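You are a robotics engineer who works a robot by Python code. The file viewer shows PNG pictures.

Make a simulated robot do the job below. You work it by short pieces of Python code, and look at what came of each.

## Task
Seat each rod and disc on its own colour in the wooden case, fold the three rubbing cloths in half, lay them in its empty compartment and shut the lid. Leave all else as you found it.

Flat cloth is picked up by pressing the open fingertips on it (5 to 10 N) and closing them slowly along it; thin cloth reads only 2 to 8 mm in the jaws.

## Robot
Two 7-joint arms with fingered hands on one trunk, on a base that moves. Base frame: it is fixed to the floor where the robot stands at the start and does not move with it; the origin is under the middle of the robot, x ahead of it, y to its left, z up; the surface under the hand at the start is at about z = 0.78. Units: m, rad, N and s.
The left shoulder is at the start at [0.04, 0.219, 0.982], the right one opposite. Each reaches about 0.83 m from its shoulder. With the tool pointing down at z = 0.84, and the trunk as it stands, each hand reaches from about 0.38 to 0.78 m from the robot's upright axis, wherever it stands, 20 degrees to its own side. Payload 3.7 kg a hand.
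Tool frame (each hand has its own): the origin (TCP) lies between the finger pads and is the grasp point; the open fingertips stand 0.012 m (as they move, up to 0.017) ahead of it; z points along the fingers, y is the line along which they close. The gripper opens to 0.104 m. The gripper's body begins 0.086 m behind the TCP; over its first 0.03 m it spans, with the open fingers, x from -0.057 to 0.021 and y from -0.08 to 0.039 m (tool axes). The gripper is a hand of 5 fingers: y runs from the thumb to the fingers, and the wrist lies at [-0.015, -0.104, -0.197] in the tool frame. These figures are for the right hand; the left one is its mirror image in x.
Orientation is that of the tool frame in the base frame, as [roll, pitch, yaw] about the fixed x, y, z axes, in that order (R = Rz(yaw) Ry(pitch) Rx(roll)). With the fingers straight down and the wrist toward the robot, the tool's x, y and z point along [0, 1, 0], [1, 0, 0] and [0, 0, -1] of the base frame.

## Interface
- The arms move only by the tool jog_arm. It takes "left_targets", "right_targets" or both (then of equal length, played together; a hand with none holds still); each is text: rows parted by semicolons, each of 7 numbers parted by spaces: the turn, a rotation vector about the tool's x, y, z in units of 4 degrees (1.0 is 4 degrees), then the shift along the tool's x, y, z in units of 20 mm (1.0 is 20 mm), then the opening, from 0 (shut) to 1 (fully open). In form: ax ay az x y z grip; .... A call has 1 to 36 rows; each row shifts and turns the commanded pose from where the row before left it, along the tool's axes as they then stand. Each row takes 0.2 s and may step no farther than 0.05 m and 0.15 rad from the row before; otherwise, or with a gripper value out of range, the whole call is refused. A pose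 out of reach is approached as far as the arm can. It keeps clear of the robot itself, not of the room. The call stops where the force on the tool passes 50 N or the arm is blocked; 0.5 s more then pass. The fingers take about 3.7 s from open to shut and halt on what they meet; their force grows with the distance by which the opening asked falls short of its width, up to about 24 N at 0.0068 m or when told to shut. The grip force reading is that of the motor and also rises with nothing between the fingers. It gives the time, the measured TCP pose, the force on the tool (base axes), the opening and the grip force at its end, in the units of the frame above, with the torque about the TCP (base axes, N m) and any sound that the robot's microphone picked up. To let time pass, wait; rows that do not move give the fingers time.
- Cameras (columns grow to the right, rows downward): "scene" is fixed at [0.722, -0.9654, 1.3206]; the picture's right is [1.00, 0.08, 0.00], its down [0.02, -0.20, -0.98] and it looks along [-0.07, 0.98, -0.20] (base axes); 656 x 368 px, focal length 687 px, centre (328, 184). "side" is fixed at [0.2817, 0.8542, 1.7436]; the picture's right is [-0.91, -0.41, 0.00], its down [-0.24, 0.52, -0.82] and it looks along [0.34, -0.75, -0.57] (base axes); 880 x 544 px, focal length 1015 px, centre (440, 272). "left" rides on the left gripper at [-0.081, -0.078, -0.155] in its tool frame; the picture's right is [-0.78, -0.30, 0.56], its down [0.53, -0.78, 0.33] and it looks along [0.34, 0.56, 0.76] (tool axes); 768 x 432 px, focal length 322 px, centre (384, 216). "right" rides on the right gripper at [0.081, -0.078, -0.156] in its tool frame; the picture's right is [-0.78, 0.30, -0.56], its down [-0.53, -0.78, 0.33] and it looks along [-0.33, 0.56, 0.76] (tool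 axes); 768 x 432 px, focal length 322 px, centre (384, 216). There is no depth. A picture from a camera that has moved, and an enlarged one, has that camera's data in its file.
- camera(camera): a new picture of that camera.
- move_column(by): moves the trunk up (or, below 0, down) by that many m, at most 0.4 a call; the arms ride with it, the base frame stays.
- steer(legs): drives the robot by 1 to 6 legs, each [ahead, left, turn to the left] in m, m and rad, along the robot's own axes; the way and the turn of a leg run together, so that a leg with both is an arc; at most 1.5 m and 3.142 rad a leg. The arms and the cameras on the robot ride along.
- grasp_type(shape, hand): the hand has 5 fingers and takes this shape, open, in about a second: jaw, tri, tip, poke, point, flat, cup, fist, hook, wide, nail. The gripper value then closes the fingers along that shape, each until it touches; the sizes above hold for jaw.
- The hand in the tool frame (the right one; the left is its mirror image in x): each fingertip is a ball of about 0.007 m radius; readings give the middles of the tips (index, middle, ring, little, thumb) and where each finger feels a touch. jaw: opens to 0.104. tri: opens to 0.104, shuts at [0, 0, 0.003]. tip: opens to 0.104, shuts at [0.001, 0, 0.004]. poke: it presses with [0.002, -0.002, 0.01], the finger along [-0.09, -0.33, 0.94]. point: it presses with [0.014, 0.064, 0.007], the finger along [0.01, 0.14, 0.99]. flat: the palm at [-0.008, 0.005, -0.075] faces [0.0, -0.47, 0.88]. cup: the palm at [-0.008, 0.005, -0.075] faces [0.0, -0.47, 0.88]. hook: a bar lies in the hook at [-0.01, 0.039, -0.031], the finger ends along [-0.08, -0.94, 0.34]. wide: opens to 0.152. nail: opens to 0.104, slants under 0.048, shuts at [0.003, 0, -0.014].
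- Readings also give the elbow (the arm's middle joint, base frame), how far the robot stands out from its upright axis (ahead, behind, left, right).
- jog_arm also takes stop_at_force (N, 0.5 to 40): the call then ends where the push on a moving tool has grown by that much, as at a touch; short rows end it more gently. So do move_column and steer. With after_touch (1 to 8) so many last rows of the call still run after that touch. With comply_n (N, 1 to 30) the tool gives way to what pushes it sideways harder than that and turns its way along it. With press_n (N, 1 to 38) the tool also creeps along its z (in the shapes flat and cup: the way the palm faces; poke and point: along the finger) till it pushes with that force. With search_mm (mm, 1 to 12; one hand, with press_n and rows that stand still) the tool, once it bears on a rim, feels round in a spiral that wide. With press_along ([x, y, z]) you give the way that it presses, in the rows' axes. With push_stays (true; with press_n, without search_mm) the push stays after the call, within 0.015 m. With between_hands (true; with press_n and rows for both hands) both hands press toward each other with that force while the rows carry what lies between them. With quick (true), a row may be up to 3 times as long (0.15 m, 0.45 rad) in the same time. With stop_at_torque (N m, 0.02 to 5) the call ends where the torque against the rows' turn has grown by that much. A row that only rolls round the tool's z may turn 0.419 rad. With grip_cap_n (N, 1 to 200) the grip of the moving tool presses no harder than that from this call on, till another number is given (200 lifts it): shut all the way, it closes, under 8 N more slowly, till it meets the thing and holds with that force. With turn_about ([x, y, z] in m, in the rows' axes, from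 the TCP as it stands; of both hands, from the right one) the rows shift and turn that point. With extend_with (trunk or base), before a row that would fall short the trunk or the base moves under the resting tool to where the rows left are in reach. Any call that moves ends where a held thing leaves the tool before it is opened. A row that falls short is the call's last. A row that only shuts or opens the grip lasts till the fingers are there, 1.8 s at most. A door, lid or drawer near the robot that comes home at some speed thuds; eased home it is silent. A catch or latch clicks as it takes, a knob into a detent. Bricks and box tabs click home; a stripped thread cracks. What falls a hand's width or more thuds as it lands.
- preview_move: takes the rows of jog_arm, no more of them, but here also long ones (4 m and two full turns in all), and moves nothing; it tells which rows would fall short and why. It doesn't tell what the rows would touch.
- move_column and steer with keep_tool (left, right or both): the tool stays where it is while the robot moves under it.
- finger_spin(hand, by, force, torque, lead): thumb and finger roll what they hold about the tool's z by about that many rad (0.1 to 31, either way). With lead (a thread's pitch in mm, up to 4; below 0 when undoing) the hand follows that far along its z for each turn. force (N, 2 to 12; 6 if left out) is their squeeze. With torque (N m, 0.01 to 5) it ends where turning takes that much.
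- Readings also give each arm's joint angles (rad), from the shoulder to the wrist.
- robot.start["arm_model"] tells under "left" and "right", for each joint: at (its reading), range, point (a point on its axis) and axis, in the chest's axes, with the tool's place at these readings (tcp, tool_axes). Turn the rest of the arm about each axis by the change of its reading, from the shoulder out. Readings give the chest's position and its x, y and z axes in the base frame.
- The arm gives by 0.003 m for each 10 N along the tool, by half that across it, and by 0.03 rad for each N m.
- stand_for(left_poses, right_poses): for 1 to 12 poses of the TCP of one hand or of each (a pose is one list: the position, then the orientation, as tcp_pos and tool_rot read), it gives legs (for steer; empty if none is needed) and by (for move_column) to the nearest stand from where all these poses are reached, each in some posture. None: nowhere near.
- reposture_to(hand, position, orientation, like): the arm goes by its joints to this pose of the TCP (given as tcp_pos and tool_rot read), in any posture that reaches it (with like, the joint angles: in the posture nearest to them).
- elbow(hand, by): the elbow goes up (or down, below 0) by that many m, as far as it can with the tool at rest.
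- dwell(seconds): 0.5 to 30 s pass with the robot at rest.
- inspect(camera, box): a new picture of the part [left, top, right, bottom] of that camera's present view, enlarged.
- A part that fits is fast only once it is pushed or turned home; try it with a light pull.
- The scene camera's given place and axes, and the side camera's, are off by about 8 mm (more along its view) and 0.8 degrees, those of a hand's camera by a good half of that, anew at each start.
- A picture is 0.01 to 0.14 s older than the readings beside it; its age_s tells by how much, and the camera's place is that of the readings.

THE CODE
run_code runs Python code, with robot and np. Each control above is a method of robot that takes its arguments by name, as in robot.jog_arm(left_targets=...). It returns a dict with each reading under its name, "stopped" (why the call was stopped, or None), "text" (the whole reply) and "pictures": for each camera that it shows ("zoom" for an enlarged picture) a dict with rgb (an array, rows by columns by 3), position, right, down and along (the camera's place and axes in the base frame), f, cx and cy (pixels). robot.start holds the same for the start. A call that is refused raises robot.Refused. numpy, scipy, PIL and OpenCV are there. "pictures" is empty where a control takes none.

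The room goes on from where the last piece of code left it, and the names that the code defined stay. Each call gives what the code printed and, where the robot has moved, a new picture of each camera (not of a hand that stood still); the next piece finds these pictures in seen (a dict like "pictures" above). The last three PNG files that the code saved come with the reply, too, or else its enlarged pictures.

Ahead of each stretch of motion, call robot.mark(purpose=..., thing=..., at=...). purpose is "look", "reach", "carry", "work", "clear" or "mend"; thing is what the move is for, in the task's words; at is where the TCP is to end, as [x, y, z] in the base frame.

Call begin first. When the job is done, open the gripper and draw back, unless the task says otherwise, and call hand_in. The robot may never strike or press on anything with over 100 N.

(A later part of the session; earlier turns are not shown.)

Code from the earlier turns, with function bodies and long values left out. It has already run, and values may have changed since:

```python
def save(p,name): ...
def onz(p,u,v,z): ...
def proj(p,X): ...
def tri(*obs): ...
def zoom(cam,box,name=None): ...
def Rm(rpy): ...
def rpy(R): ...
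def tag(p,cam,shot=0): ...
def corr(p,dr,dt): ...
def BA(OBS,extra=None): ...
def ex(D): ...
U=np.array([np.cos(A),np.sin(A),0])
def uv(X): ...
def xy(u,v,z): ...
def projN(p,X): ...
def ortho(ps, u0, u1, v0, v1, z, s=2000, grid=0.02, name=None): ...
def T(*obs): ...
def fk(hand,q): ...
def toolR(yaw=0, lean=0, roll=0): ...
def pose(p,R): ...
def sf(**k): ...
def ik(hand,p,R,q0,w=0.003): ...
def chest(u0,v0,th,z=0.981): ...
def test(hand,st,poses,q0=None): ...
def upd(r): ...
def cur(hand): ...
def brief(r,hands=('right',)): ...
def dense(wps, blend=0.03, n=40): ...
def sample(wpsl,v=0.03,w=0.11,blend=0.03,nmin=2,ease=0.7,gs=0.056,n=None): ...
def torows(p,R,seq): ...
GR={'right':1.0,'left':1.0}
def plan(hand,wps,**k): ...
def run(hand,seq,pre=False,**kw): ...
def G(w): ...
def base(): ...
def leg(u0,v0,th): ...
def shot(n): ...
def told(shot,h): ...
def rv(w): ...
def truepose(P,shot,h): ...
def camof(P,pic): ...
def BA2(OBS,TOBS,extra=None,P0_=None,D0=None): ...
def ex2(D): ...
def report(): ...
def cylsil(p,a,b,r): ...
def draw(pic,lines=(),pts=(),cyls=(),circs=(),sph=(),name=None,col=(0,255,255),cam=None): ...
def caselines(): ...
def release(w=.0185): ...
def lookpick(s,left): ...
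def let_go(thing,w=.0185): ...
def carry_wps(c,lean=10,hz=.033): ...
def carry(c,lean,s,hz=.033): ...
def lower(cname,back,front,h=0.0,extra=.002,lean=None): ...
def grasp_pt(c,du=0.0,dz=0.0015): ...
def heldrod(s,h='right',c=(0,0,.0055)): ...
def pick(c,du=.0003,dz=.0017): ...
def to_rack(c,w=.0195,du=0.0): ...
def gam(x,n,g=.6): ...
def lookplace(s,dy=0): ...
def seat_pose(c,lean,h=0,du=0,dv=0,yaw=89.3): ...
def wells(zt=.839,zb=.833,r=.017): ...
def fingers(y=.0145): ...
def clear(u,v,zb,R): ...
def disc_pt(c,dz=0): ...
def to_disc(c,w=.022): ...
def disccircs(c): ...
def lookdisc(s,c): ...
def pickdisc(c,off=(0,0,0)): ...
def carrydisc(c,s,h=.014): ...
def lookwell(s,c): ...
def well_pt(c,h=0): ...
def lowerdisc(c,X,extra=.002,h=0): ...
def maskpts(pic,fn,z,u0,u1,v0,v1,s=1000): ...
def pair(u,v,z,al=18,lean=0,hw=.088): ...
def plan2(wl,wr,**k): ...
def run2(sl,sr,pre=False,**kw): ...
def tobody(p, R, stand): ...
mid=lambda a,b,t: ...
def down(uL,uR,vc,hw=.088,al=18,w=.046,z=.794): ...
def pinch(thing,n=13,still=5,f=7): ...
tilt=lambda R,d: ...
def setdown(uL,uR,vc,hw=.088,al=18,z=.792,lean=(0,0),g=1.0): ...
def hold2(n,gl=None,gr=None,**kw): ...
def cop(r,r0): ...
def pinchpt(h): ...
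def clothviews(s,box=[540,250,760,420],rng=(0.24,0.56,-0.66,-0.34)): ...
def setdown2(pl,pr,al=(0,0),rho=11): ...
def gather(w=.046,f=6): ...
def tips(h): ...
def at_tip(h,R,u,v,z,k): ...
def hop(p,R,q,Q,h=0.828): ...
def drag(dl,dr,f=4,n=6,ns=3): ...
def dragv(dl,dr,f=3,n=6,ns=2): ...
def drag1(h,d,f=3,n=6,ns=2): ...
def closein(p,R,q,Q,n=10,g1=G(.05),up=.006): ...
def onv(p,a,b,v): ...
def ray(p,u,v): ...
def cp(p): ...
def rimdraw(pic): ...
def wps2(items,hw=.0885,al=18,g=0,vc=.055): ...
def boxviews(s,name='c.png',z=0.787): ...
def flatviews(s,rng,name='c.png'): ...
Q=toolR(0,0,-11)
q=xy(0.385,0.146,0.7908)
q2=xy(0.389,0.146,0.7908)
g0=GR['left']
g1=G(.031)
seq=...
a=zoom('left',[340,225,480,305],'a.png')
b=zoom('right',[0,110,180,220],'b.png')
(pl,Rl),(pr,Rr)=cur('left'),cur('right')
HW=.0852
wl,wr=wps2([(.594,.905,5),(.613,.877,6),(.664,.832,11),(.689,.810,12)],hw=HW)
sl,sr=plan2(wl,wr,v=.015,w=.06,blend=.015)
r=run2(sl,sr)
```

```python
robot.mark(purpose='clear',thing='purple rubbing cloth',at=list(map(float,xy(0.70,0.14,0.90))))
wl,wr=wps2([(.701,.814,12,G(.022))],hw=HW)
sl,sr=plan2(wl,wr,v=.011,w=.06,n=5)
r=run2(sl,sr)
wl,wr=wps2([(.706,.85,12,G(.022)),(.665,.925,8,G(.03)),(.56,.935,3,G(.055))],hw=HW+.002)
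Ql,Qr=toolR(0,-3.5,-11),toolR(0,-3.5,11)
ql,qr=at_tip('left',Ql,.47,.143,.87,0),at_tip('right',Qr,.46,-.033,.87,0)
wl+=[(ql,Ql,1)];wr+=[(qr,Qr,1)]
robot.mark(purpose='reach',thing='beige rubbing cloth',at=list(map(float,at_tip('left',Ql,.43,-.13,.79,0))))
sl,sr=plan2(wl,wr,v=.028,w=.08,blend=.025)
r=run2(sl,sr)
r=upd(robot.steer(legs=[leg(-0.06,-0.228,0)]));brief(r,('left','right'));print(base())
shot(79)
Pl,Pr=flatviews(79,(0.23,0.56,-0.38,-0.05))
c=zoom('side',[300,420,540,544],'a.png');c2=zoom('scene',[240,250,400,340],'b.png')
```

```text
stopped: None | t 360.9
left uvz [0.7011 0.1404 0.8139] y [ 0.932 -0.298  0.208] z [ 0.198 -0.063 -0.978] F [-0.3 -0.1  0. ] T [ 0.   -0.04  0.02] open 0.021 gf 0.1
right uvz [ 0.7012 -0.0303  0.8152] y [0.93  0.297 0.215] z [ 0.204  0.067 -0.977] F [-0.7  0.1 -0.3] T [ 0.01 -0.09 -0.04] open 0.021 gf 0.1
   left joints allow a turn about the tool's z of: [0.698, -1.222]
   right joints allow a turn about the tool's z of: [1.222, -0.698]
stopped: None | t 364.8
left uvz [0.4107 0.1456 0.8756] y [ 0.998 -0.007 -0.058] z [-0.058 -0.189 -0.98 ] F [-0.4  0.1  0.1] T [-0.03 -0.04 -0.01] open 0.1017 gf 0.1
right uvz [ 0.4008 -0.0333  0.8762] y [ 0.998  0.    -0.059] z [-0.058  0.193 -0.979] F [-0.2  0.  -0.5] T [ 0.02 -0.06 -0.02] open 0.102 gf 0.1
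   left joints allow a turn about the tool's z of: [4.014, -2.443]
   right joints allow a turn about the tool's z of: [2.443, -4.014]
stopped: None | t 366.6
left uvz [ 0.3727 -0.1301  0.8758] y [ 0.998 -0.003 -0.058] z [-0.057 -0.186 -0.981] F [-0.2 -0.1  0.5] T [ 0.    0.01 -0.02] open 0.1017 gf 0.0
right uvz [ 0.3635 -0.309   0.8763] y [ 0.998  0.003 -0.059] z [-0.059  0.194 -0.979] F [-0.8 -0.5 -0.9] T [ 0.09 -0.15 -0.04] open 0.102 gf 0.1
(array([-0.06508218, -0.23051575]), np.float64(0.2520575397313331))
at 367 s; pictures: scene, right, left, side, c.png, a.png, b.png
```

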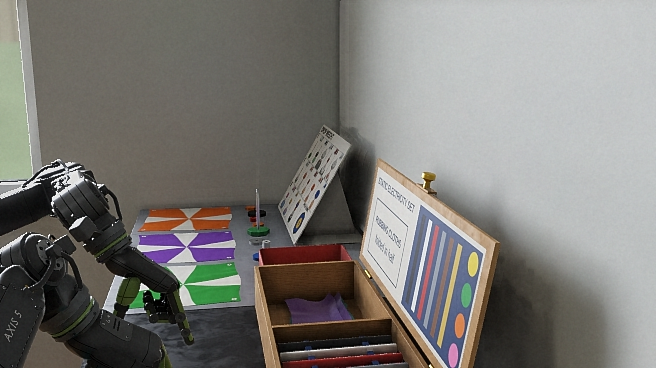

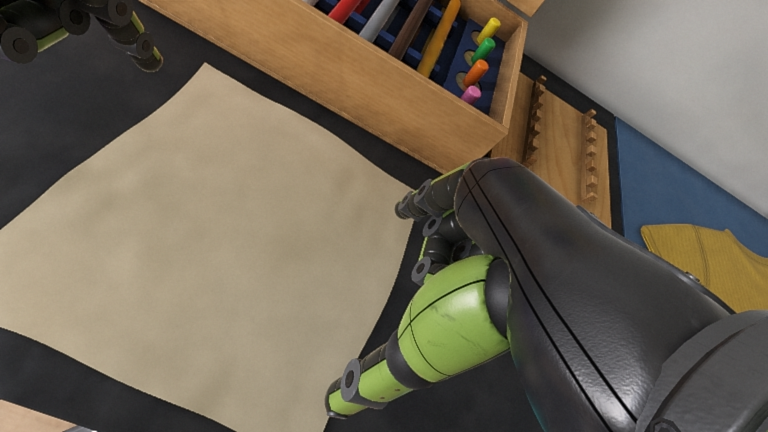

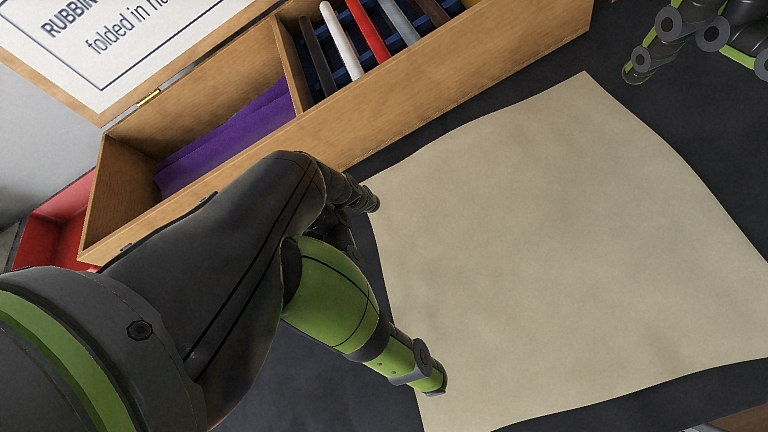

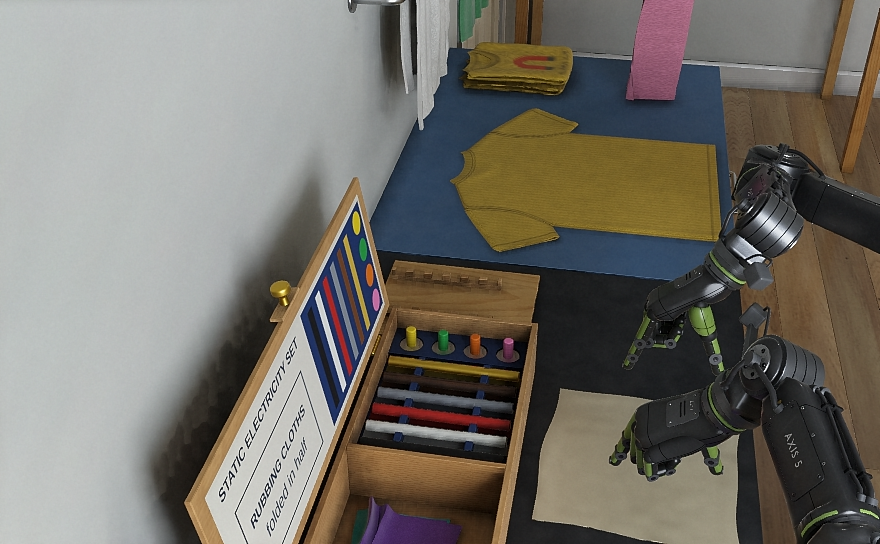

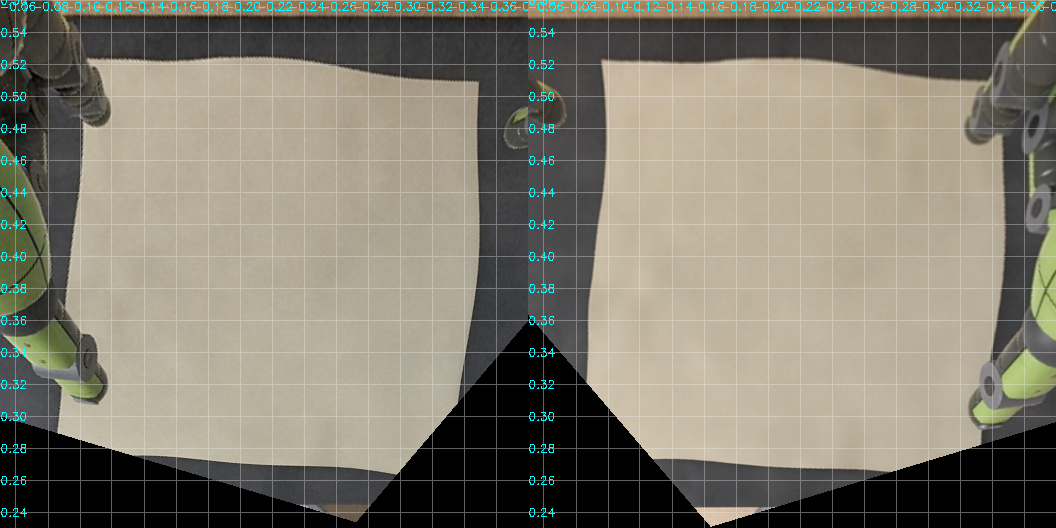

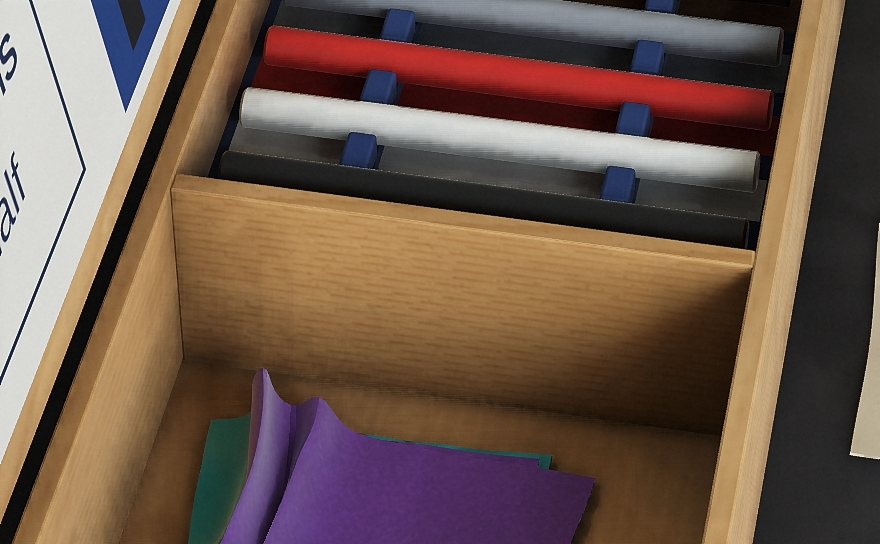

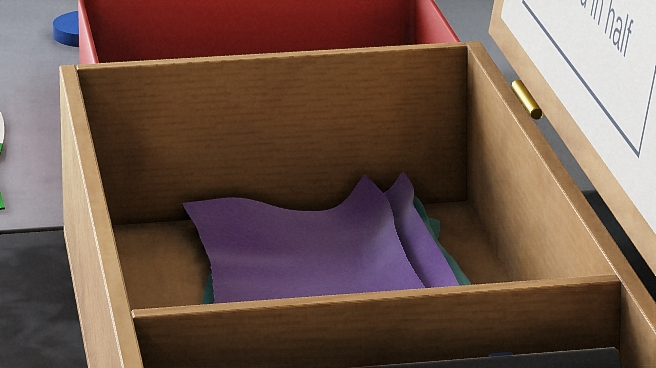

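```python
ql,qr=at_tip('left',Ql,.427,-.134,.7850,0),at_tip('right',Qr,.416,-.310,.7852,0)
sl,sr=plan2([(ql+[0,0,.015],Ql,1),(ql,Ql,1)],[(qr+[0,0,.015],Qr,1),(qr,Qr,1)],v=.015,blend=.008)
r=run2(sl,sr)
for h in('left','right'): print(h,[t.round(4) for t in tips(h)])
robot.mark(purpose='work',thing='beige rubbing cloth',at=list(map(float,ql-0.036*U)))
r=dragv((-.036,.002),(-.036,.002),f=3,ns=3)
shot(80);Pl,Pr=flatviews(80,(0.23,0.56,-0.38,-0.05))
c=zoom('side',[520,370,780,544],'a.png')
```

```text
stopped: None | t 368.5
left uvz [ 0.3688 -0.1309  0.7917] y [ 0.998 -0.005 -0.055] z [-0.054 -0.192 -0.98 ] F [-0.8  0.1  3.2] T [-0.02 -0.17 -0.02] open 0.1017 gf 0.1
right uvz [ 0.3579 -0.3082  0.7921] y [ 0.998  0.005 -0.059] z [-0.059  0.192 -0.98 ] F [-0.5  0.1  0.7] T [ 0.   -0.12 -0.03] open 0.1021 gf 0.1
   left joints allow a turn about the tool's z of: [4.014, -1.745]
   right joints allow a turn about the tool's z of: [1.571, -4.189]
left [array([ 0.426 , -0.1317,  0.7853]), array([ 0.3096, -0.1321,  0.793 ])]
right [array([ 0.4146, -0.3072,  0.7855]), array([ 0.2985, -0.3086,  0.7932])]
stopped: None | t 370.8
left uvz [ 0.3336 -0.1299  0.7914] y [ 0.999 -0.005 -0.051] z [-0.051 -0.193 -0.98 ] F [ 2.5 -0.2  3.8] T [-0.02 -0.22 -0.03] open 0.098 gf 0.1
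right uvz [ 0.3227 -0.306   0.7908] y [ 0.999  0.002 -0.055] z [-0.054  0.189 -0.98 ] F [2.  0.  4.1] T [-0.03 -0.35 -0.08] open 0.104 gf 0.0
   left joints allow a turn about the tool's z of: [4.189, -1.571]
   right joints allow a turn about the tool's z of: [1.396, -4.363]
left [array([ 0.3921, -0.1316,  0.7863]), array([ 0.2743, -0.1311,  0.7925])]
right [array([ 0.3828, -0.3055,  0.7857]), array([ 0.2633, -0.3062,  0.7916])]
at 372 s; pictures: scene, right, left, side, c.png, a.png
```

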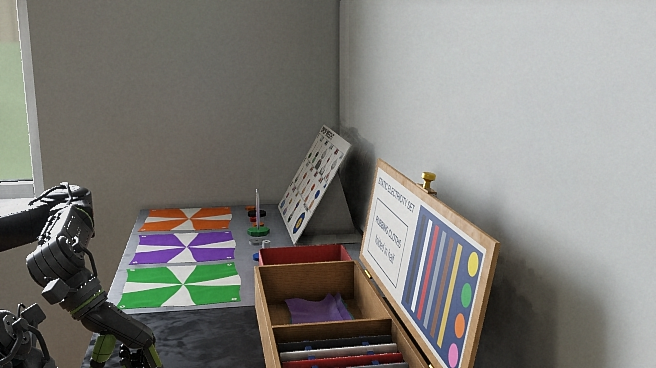

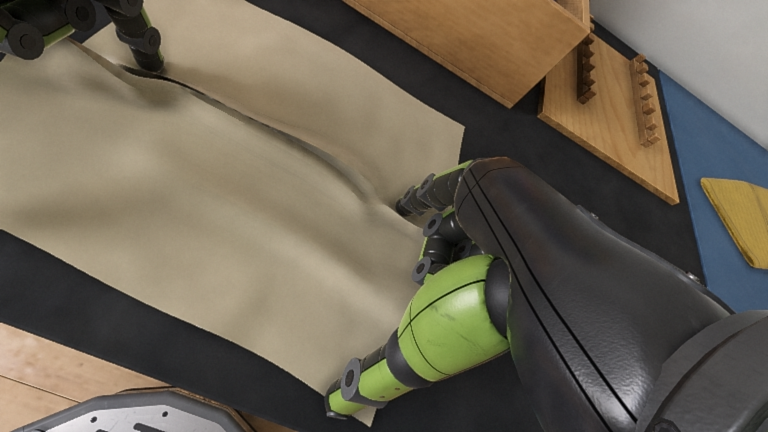

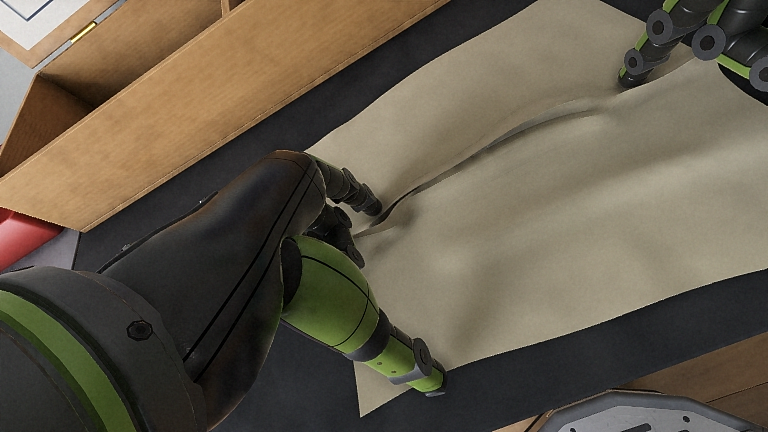

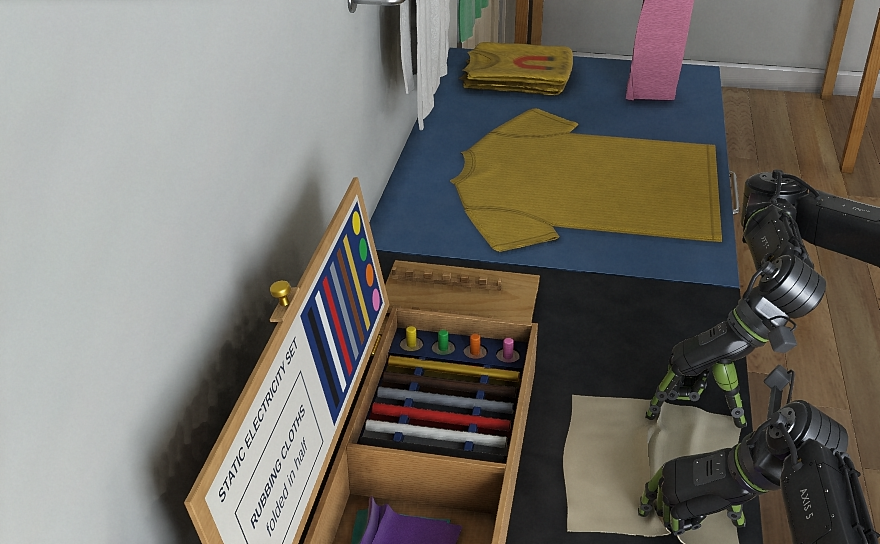

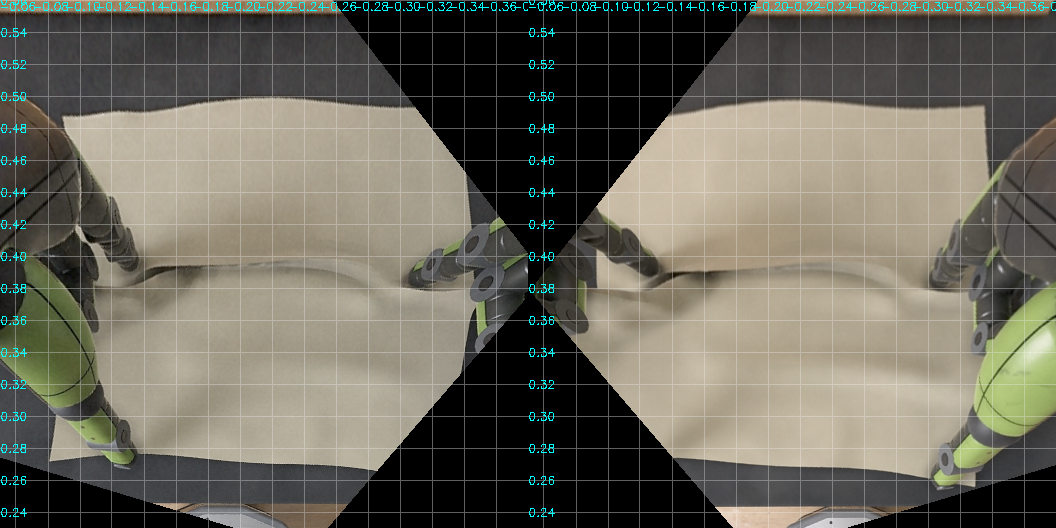

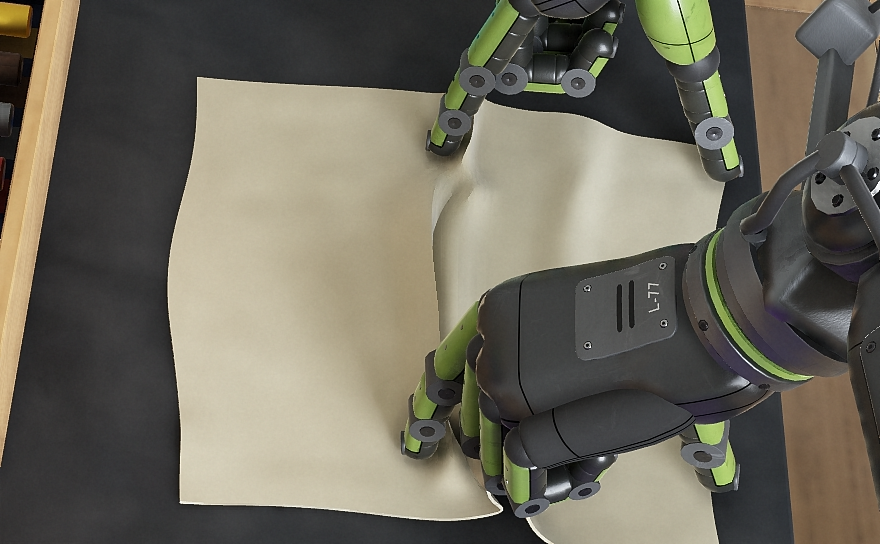

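```python
(pl,Rl),(pr,Rr)=cur('left'),cur('right')
Ql,Qr=toolR(0,0.5,-11),toolR(0,0.5,11)
ql,qr=xy(0.380,-0.130,0.803),xy(0.380,-0.305,0.803)
r=run2(closein(pl,Rl,ql,Ql,n=13,g1=G(.032)),closein(pr,Rr,qr,Qr,n=13,g1=G(.032)))
for h in('left','right'): print(h,[t.round(4) for t in tips(h)])
shot(81);Pl,Pr=flatviews(81,(0.23,0.56,-0.38,-0.05))
c=zoom('side',[590,380,750,544],'a.png');b=zoom('right',[0,80,240,230],'b.png')
```

```text
stopped: None | t 376.8
left uvz [ 0.3799 -0.1298  0.8009] y [ 1.     0.002 -0.002] z [-0.001 -0.193 -0.981] F [-0.1  0.1  0.2] T [-0.02  0.   -0.02] open 0.0348 gf 4.6
right uvz [ 0.3792 -0.3051  0.8005] y [ 1.    -0.002 -0.002] z [-0.001  0.19  -0.982] F [-0.2  0.3 -0.3] T [-0.03 -0.03 -0.04] open 0.0354 gf 4.4
   left joints allow a turn about the tool's z of: [4.014, -1.745]
   right joints allow a turn about the tool's z of: [2.269, -4.189]
left [array([ 0.403 , -0.1303,  0.797 ]), array([ 0.3558, -0.1301,  0.7988])]
right [array([ 0.4033, -0.3052,  0.7967]), array([ 0.3564, -0.3046,  0.7983])]
at 377 s; pictures: scene, right, left, side, c.png, a.png, b.png
```

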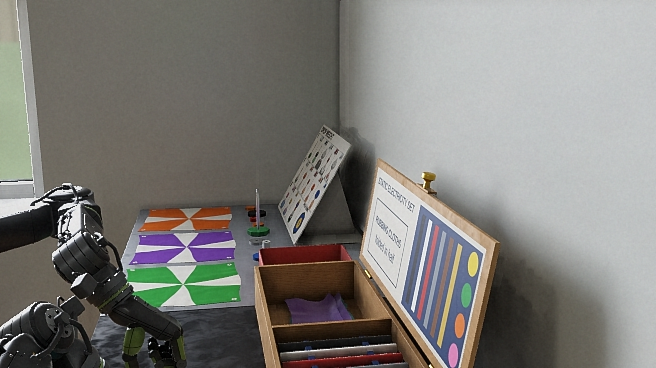

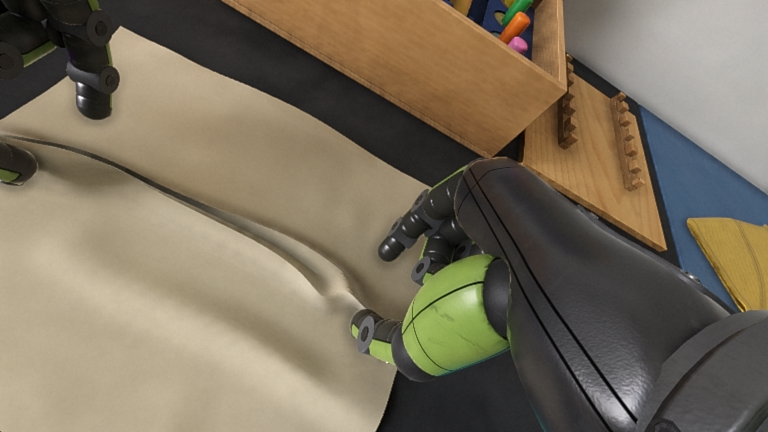

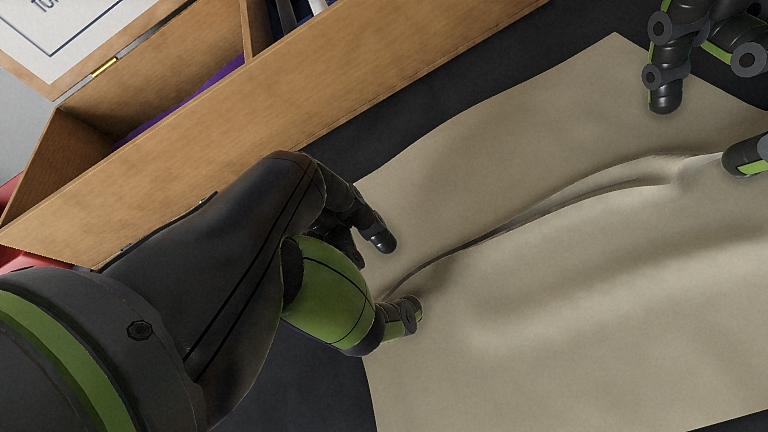

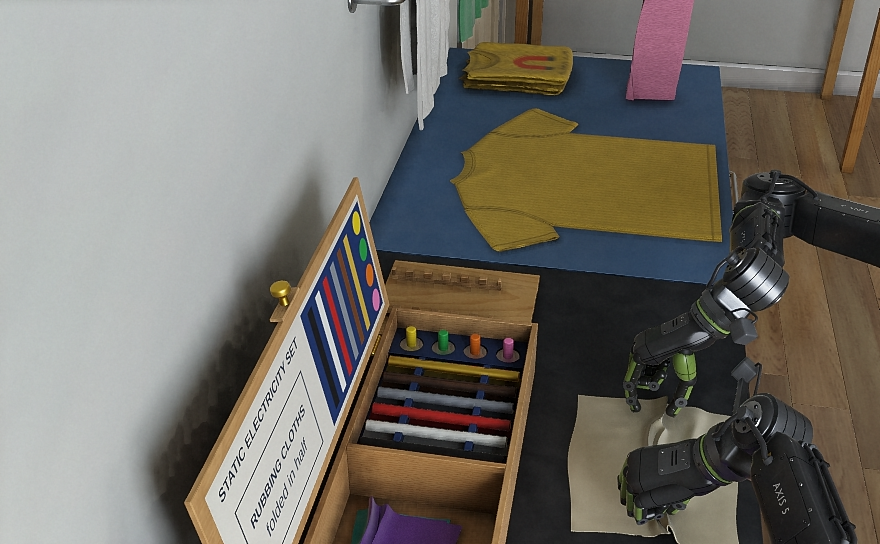

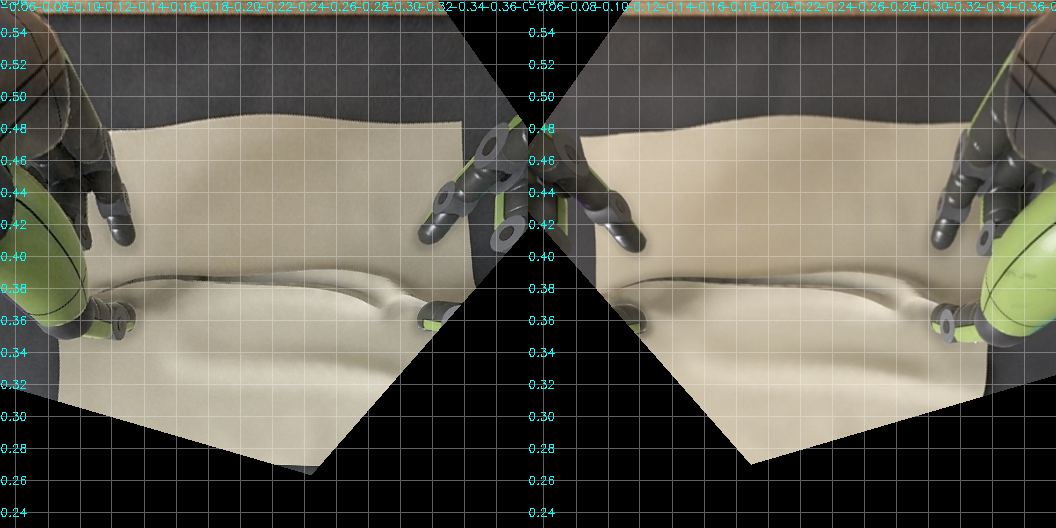

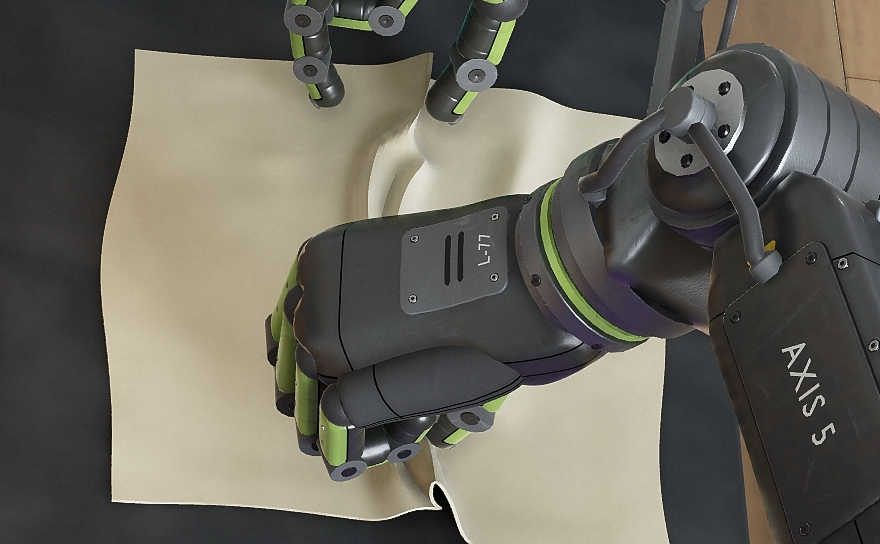

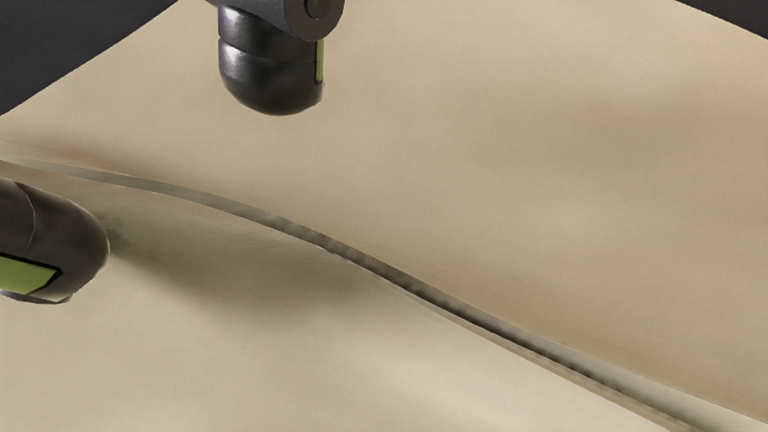

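```python
(pl,Rl),(pr,Rr)=cur('left'),cur('right')
def land(p,Q,u1,u2,v,z=0.7910):
    q=xy(u1,v,z);q2=xy(u2,v,z);g=GR['left'];a=q+[0,0,.008]
    return [(a,Q,g),(q+[0,0,.003],Q,g),(q,Q,g),(q+(q2-q)*.4,Q,0),(q+(q2-q)*.8,Q,0)]+[(q2,Q,0)]*4
r=run2(land(pl,Ql,.374,.383,-.130),land(pr,Qr,.373,.383,-.305),grip_cap_n=7)
for h in('left','right'): print(h,[t.round(4) for t in tips(h)])
shot(82);Pl,Pr=flatviews(82,(0.23,0.56,-0.38,-0.05))
a=zoom('left',[340,225,480,305],'a.png');b=zoom('right',[300,235,440,315],'b.png')
```

```text
stopped: None | t 379.6
left uvz [ 0.3824 -0.1296  0.7913] y [1.    0.002 0.005] z [ 0.006 -0.186 -0.983] F [-1.  -0.1  1. ] T [-0.02 -0.    0.  ] open 0.0059 gf 6.8
right uvz [ 0.3829 -0.3047  0.7919] y [ 1.    -0.002  0.014] z [ 0.014  0.196 -0.981] F [-1.6 -0.2  1.4] T [ 0.03 -0.03 -0.01] open 0.0 gf 5.9
   left joints allow a turn about the tool's z of: [4.014, -1.745]
   right joints allow a turn about the tool's z of: [1.571, -4.189]
left [array([ 0.3845, -0.1321,  0.787 ]), array([ 0.365 , -0.1315,  0.7883])]
right [array([ 0.3887, -0.3026,  0.7872]), array([ 0.3739, -0.3037,  0.7874])]
at 380 s; pictures: scene, right, left, side, c.png, a.png, b.png
```

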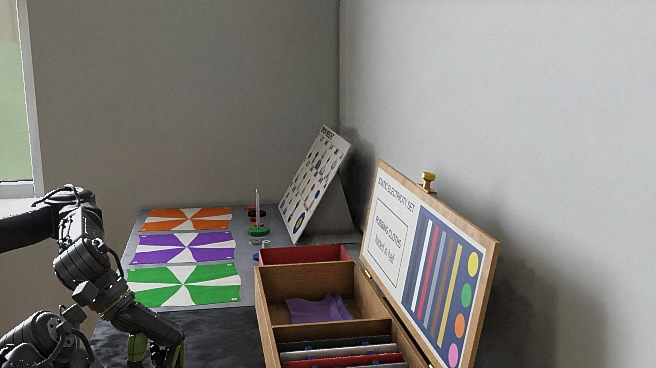

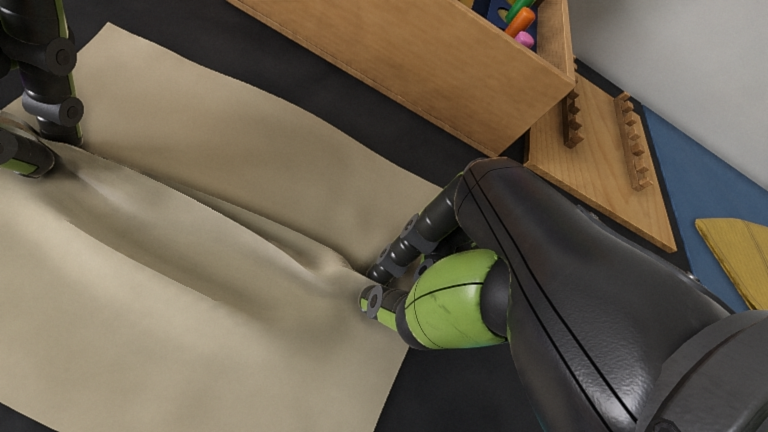

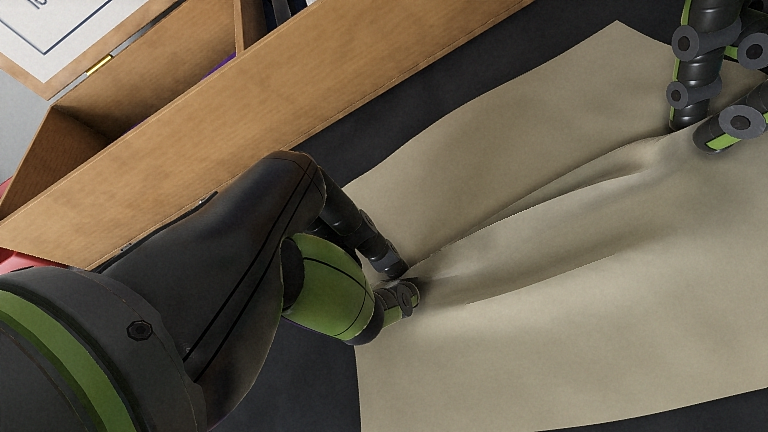

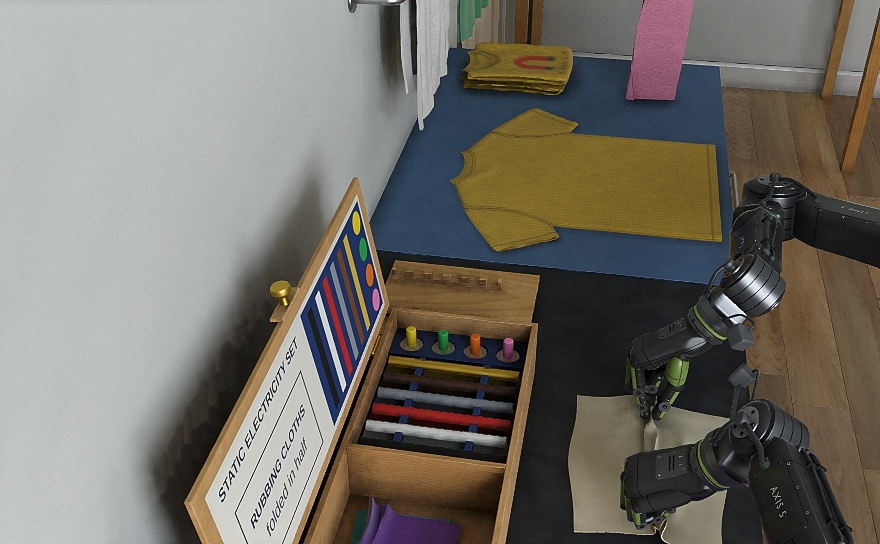

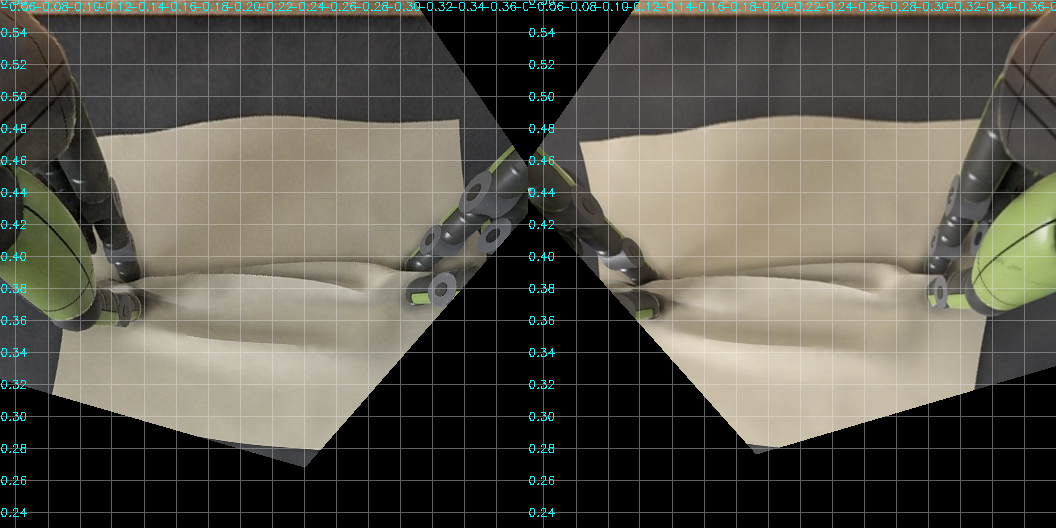

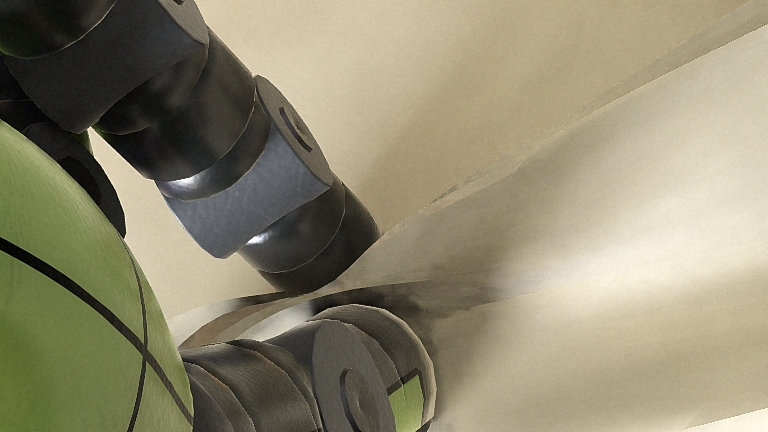

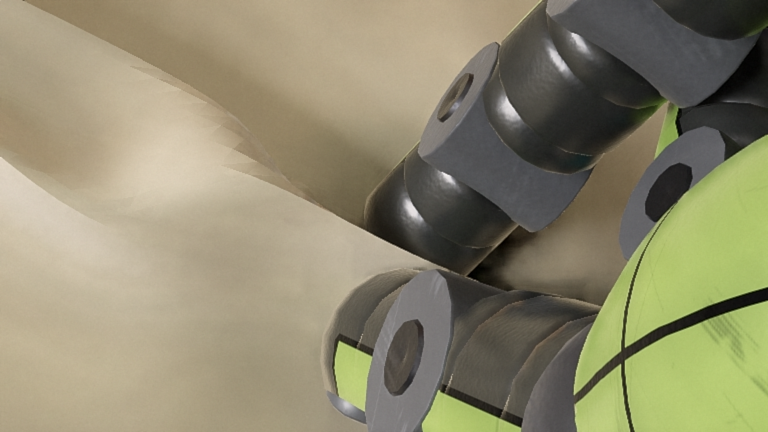

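```python
(pl,Rl),(pr,Rr)=cur('left'),cur('right')
sl,sr=plan2([(pl+[0,0,.04],Rl,0)],[(pr+[0,0,.04],Rr,0)],v=.012)
r=run2(sl,sr)
shot(83)
c=zoom('side',[560,350,760,544],'a.png')
```

```text
stopped: None | t 381.4
left uvz [ 0.3825 -0.1294  0.8315] y [1.    0.003 0.007] z [ 0.008 -0.186 -0.983] F [-0.3 -0.1 -0.1] T [-0.01 -0.05  0.  ] open 0.0006 gf 6.7
right uvz [ 0.3826 -0.3043  0.8319] y [ 1.    -0.002  0.012] z [ 0.012  0.196 -0.981] F [-0.2  0.5 -0.3] T [-0.02 -0.04 -0.05] open 0.0 gf 7.1
   left joints allow a turn about the tool's z of: [4.014, -1.745]
   right joints allow a turn about the tool's z of: [1.745, -4.014]
at 381 s; pictures: scene, right, left, side, a.png
```

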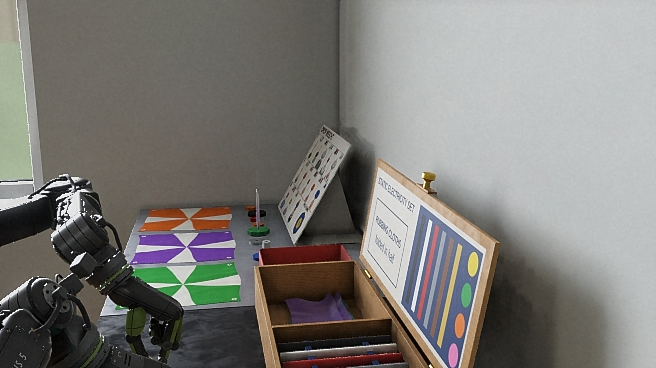

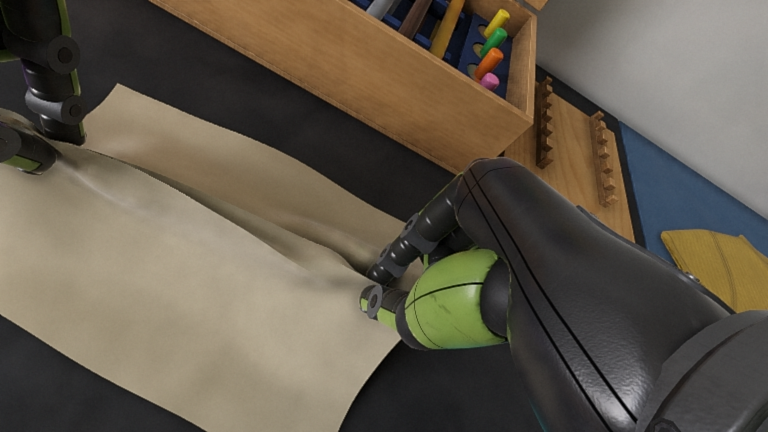

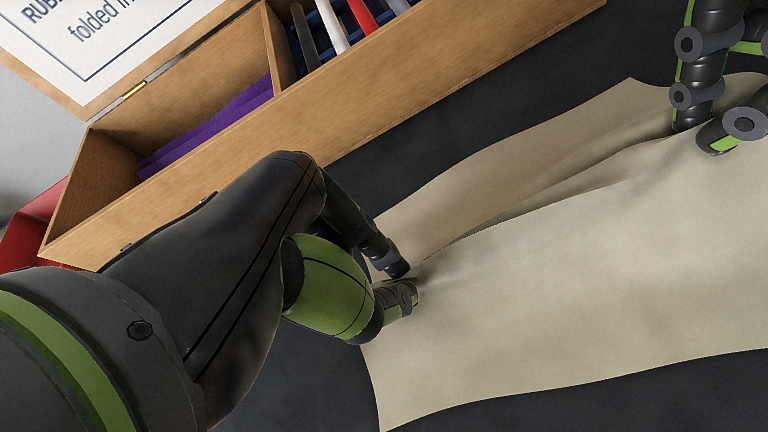

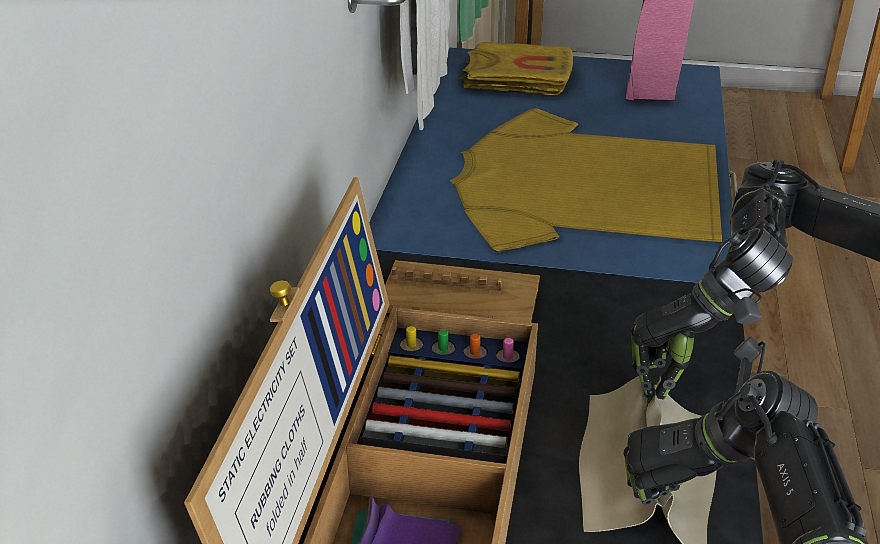

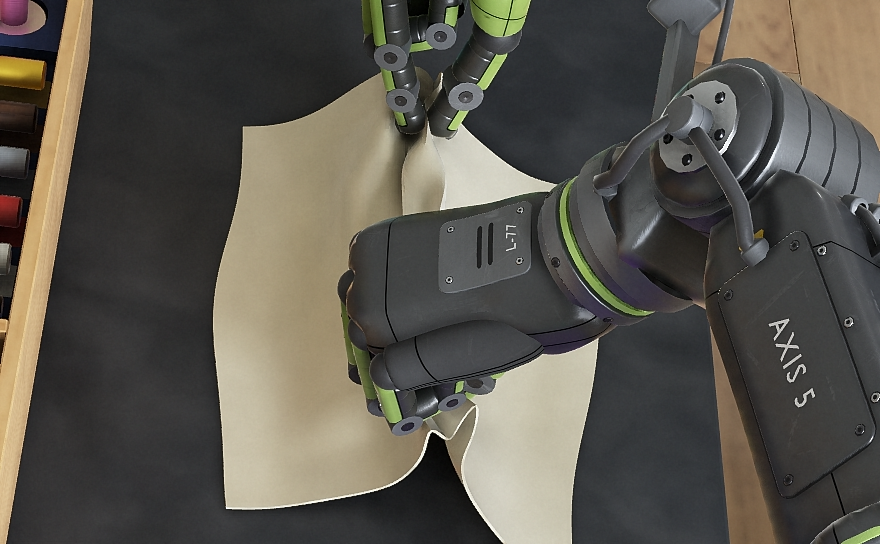

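```python
(pl,Rl),(pr,Rr)=cur('left'),cur('right')
HW=.0865
wl,wr=wps2([(.425,.995,5)],hw=HW,vc=-.217)
wl=[(pl+[0,0,.04],Rl,0)]+wl;wr=[(pr+[0,0,.04],Rr,0)]+wr
robot.mark(purpose='carry',thing='beige rubbing cloth',at=list(map(float,xy(.69,.053+HW,.815))))
sl,sr=plan2(wl,wr,v=.02,w=.06,blend=.03)
r=run2(sl,sr)
r=upd(robot.steer(legs=[leg(-0.028,0.04,0)]));brief(r,('left','right'));print(base())
wl,wr=wps2([(.53,.998,5),(.586,.992,5)],hw=HW,vc=.053)
sl,sr=plan2(wl,wr,v=.018,w=.06)
r=run2(sl,sr)
shot(84)
c=zoom('scene',[160,150,440,340],'a.png')
```

```text
stopped: None | t 384.5
left uvz [ 0.4253 -0.1303  0.9947] y [ 0.948 -0.307  0.088] z [ 0.083 -0.032 -0.996] F [ 0.  -0.4 -0.1] T [-0.04 -0.   -0.02] open 0.0006 gf 7.3
right uvz [ 0.4251 -0.3037  0.995 ] y [0.947 0.308 0.087] z [ 0.085  0.022 -0.996] F [-0.8  0.7 -0.4] T [ 0.01 -0.11 -0.04] open 0.0 gf 7.1
   left joints allow a turn about the tool's z of: [2.269, -2.443]
   right joints allow a turn about the tool's z of: [2.443, -2.269]
stopped: None | t 387.0
left uvz [0.4623 0.1456 0.9944] y [ 0.948 -0.306  0.088] z [ 0.082 -0.034 -0.996] F [-0.1 -0.4  0. ] T [-0.07 -0.01 -0.01] open 0.0006 gf 7.0
right uvz [ 0.4628 -0.0284  0.994 ] y [0.948 0.308 0.085] z [ 0.083  0.022 -0.996] F [-0.6  0.8 -0.3] T [ 0.01 -0.08 -0.03] open 0.0 gf 6.8
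(array([-0.02534501,  0.04078285]), np.float64(0.022874421679003595))
stopped: None | t 389.2
left uvz [0.5855 0.1388 0.9921] y [ 0.947 -0.309  0.088] z [ 0.085 -0.025 -0.996] F [-0.1 -0.7  0. ] T [-0.02 -0.    0.  ] open 0.0006 gf 7.2
right uvz [ 0.5854 -0.0342  0.9923] y [0.947 0.308 0.087] z [ 0.085  0.022 -0.996] F [-0.6  0.7 -0.7] T [ 0.05 -0.09 -0.02] open 0.0 gf 7.1
   left joints allow a turn about the tool's z of: [1.222, -1.745]
   right joints allow a turn about the tool's z of: [1.745, -1.222]
at 389 s; pictures: scene, right, left, side, a.png
```

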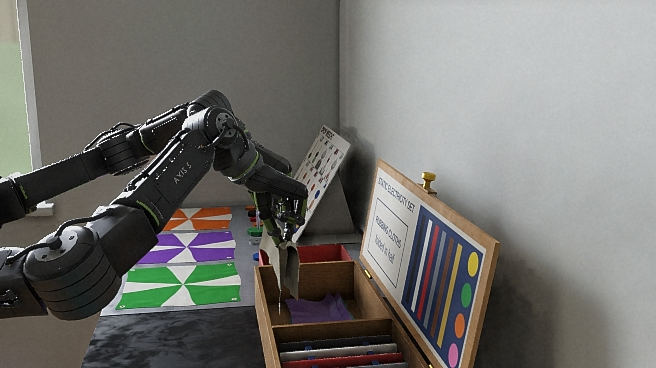

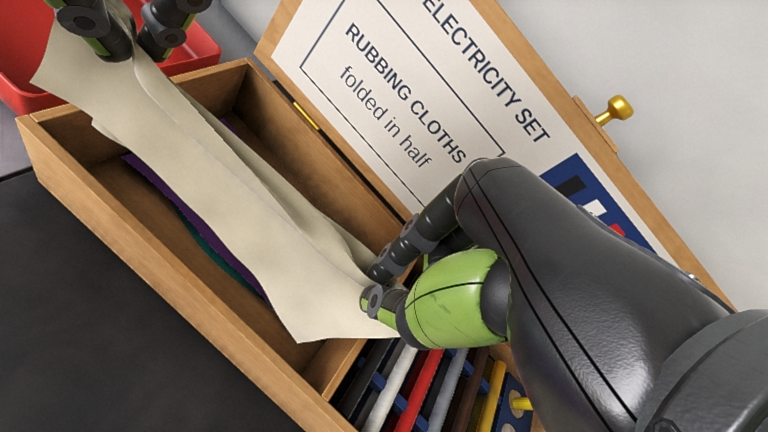

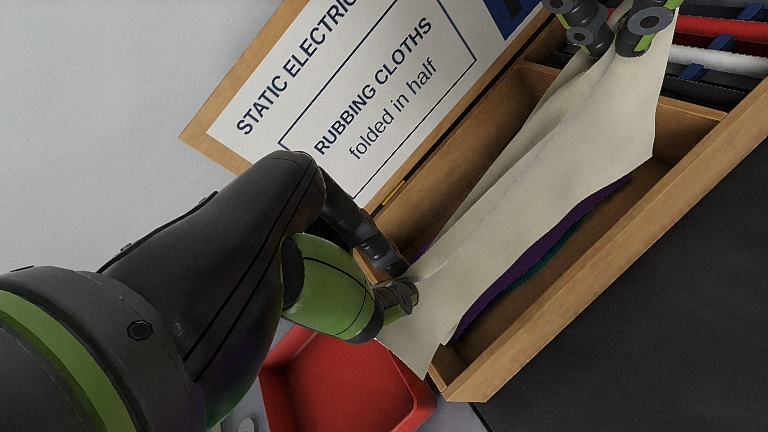

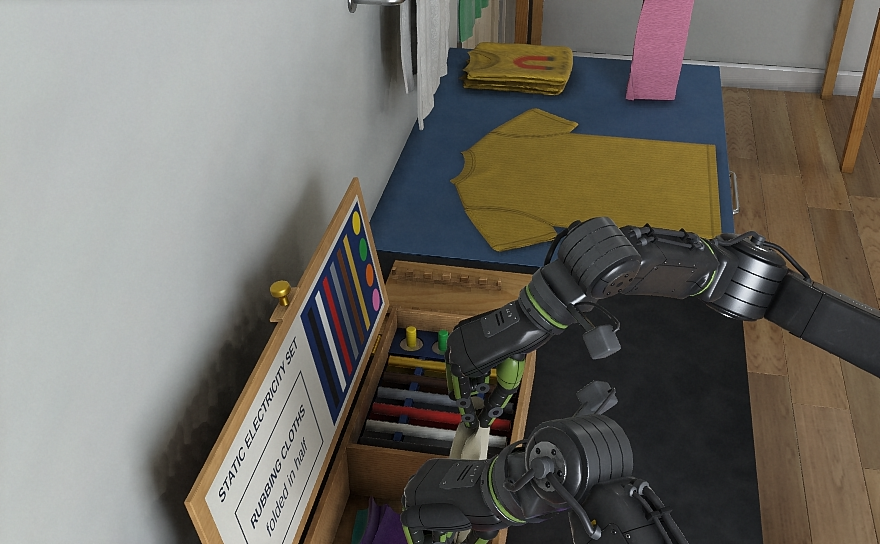

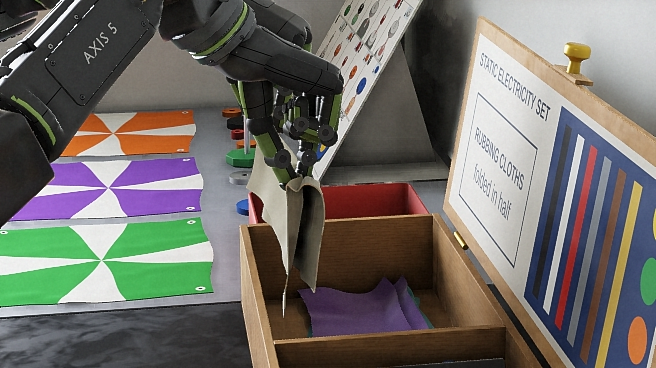

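```python
Pl=tag(seen['left'],'left',84);Pr=tag(seen['right'],'right',84);Cs=tag(c,'scene')
print(T((Pl,424,380),(Pr,29,82)));print(T((Pl,447,345),(Pr,92,124)));print(T((Pl,652,157),(Pr,297,342),(Cs,284,316)))
print('far right',onv(cp(Cs),314,292,-0.06))
a=zoom('right',[0,0,240,160],'a.png');b=zoom('scene',[255,215,325,320],'b.png')
```

```text
(array([0.5548, 0.1874, 0.9204]), [0.0007, 0.0007])
(array([0.5702, 0.165 , 0.899 ]), [0.0002, 0.0002])
(array([ 0.5723, -0.0452,  0.8692]), [0.0009, 0.0011, 0.0013])
far right [ 0.59562143 -0.06        0.89440875]
at 391 s; pictures: a.png, b.png
```

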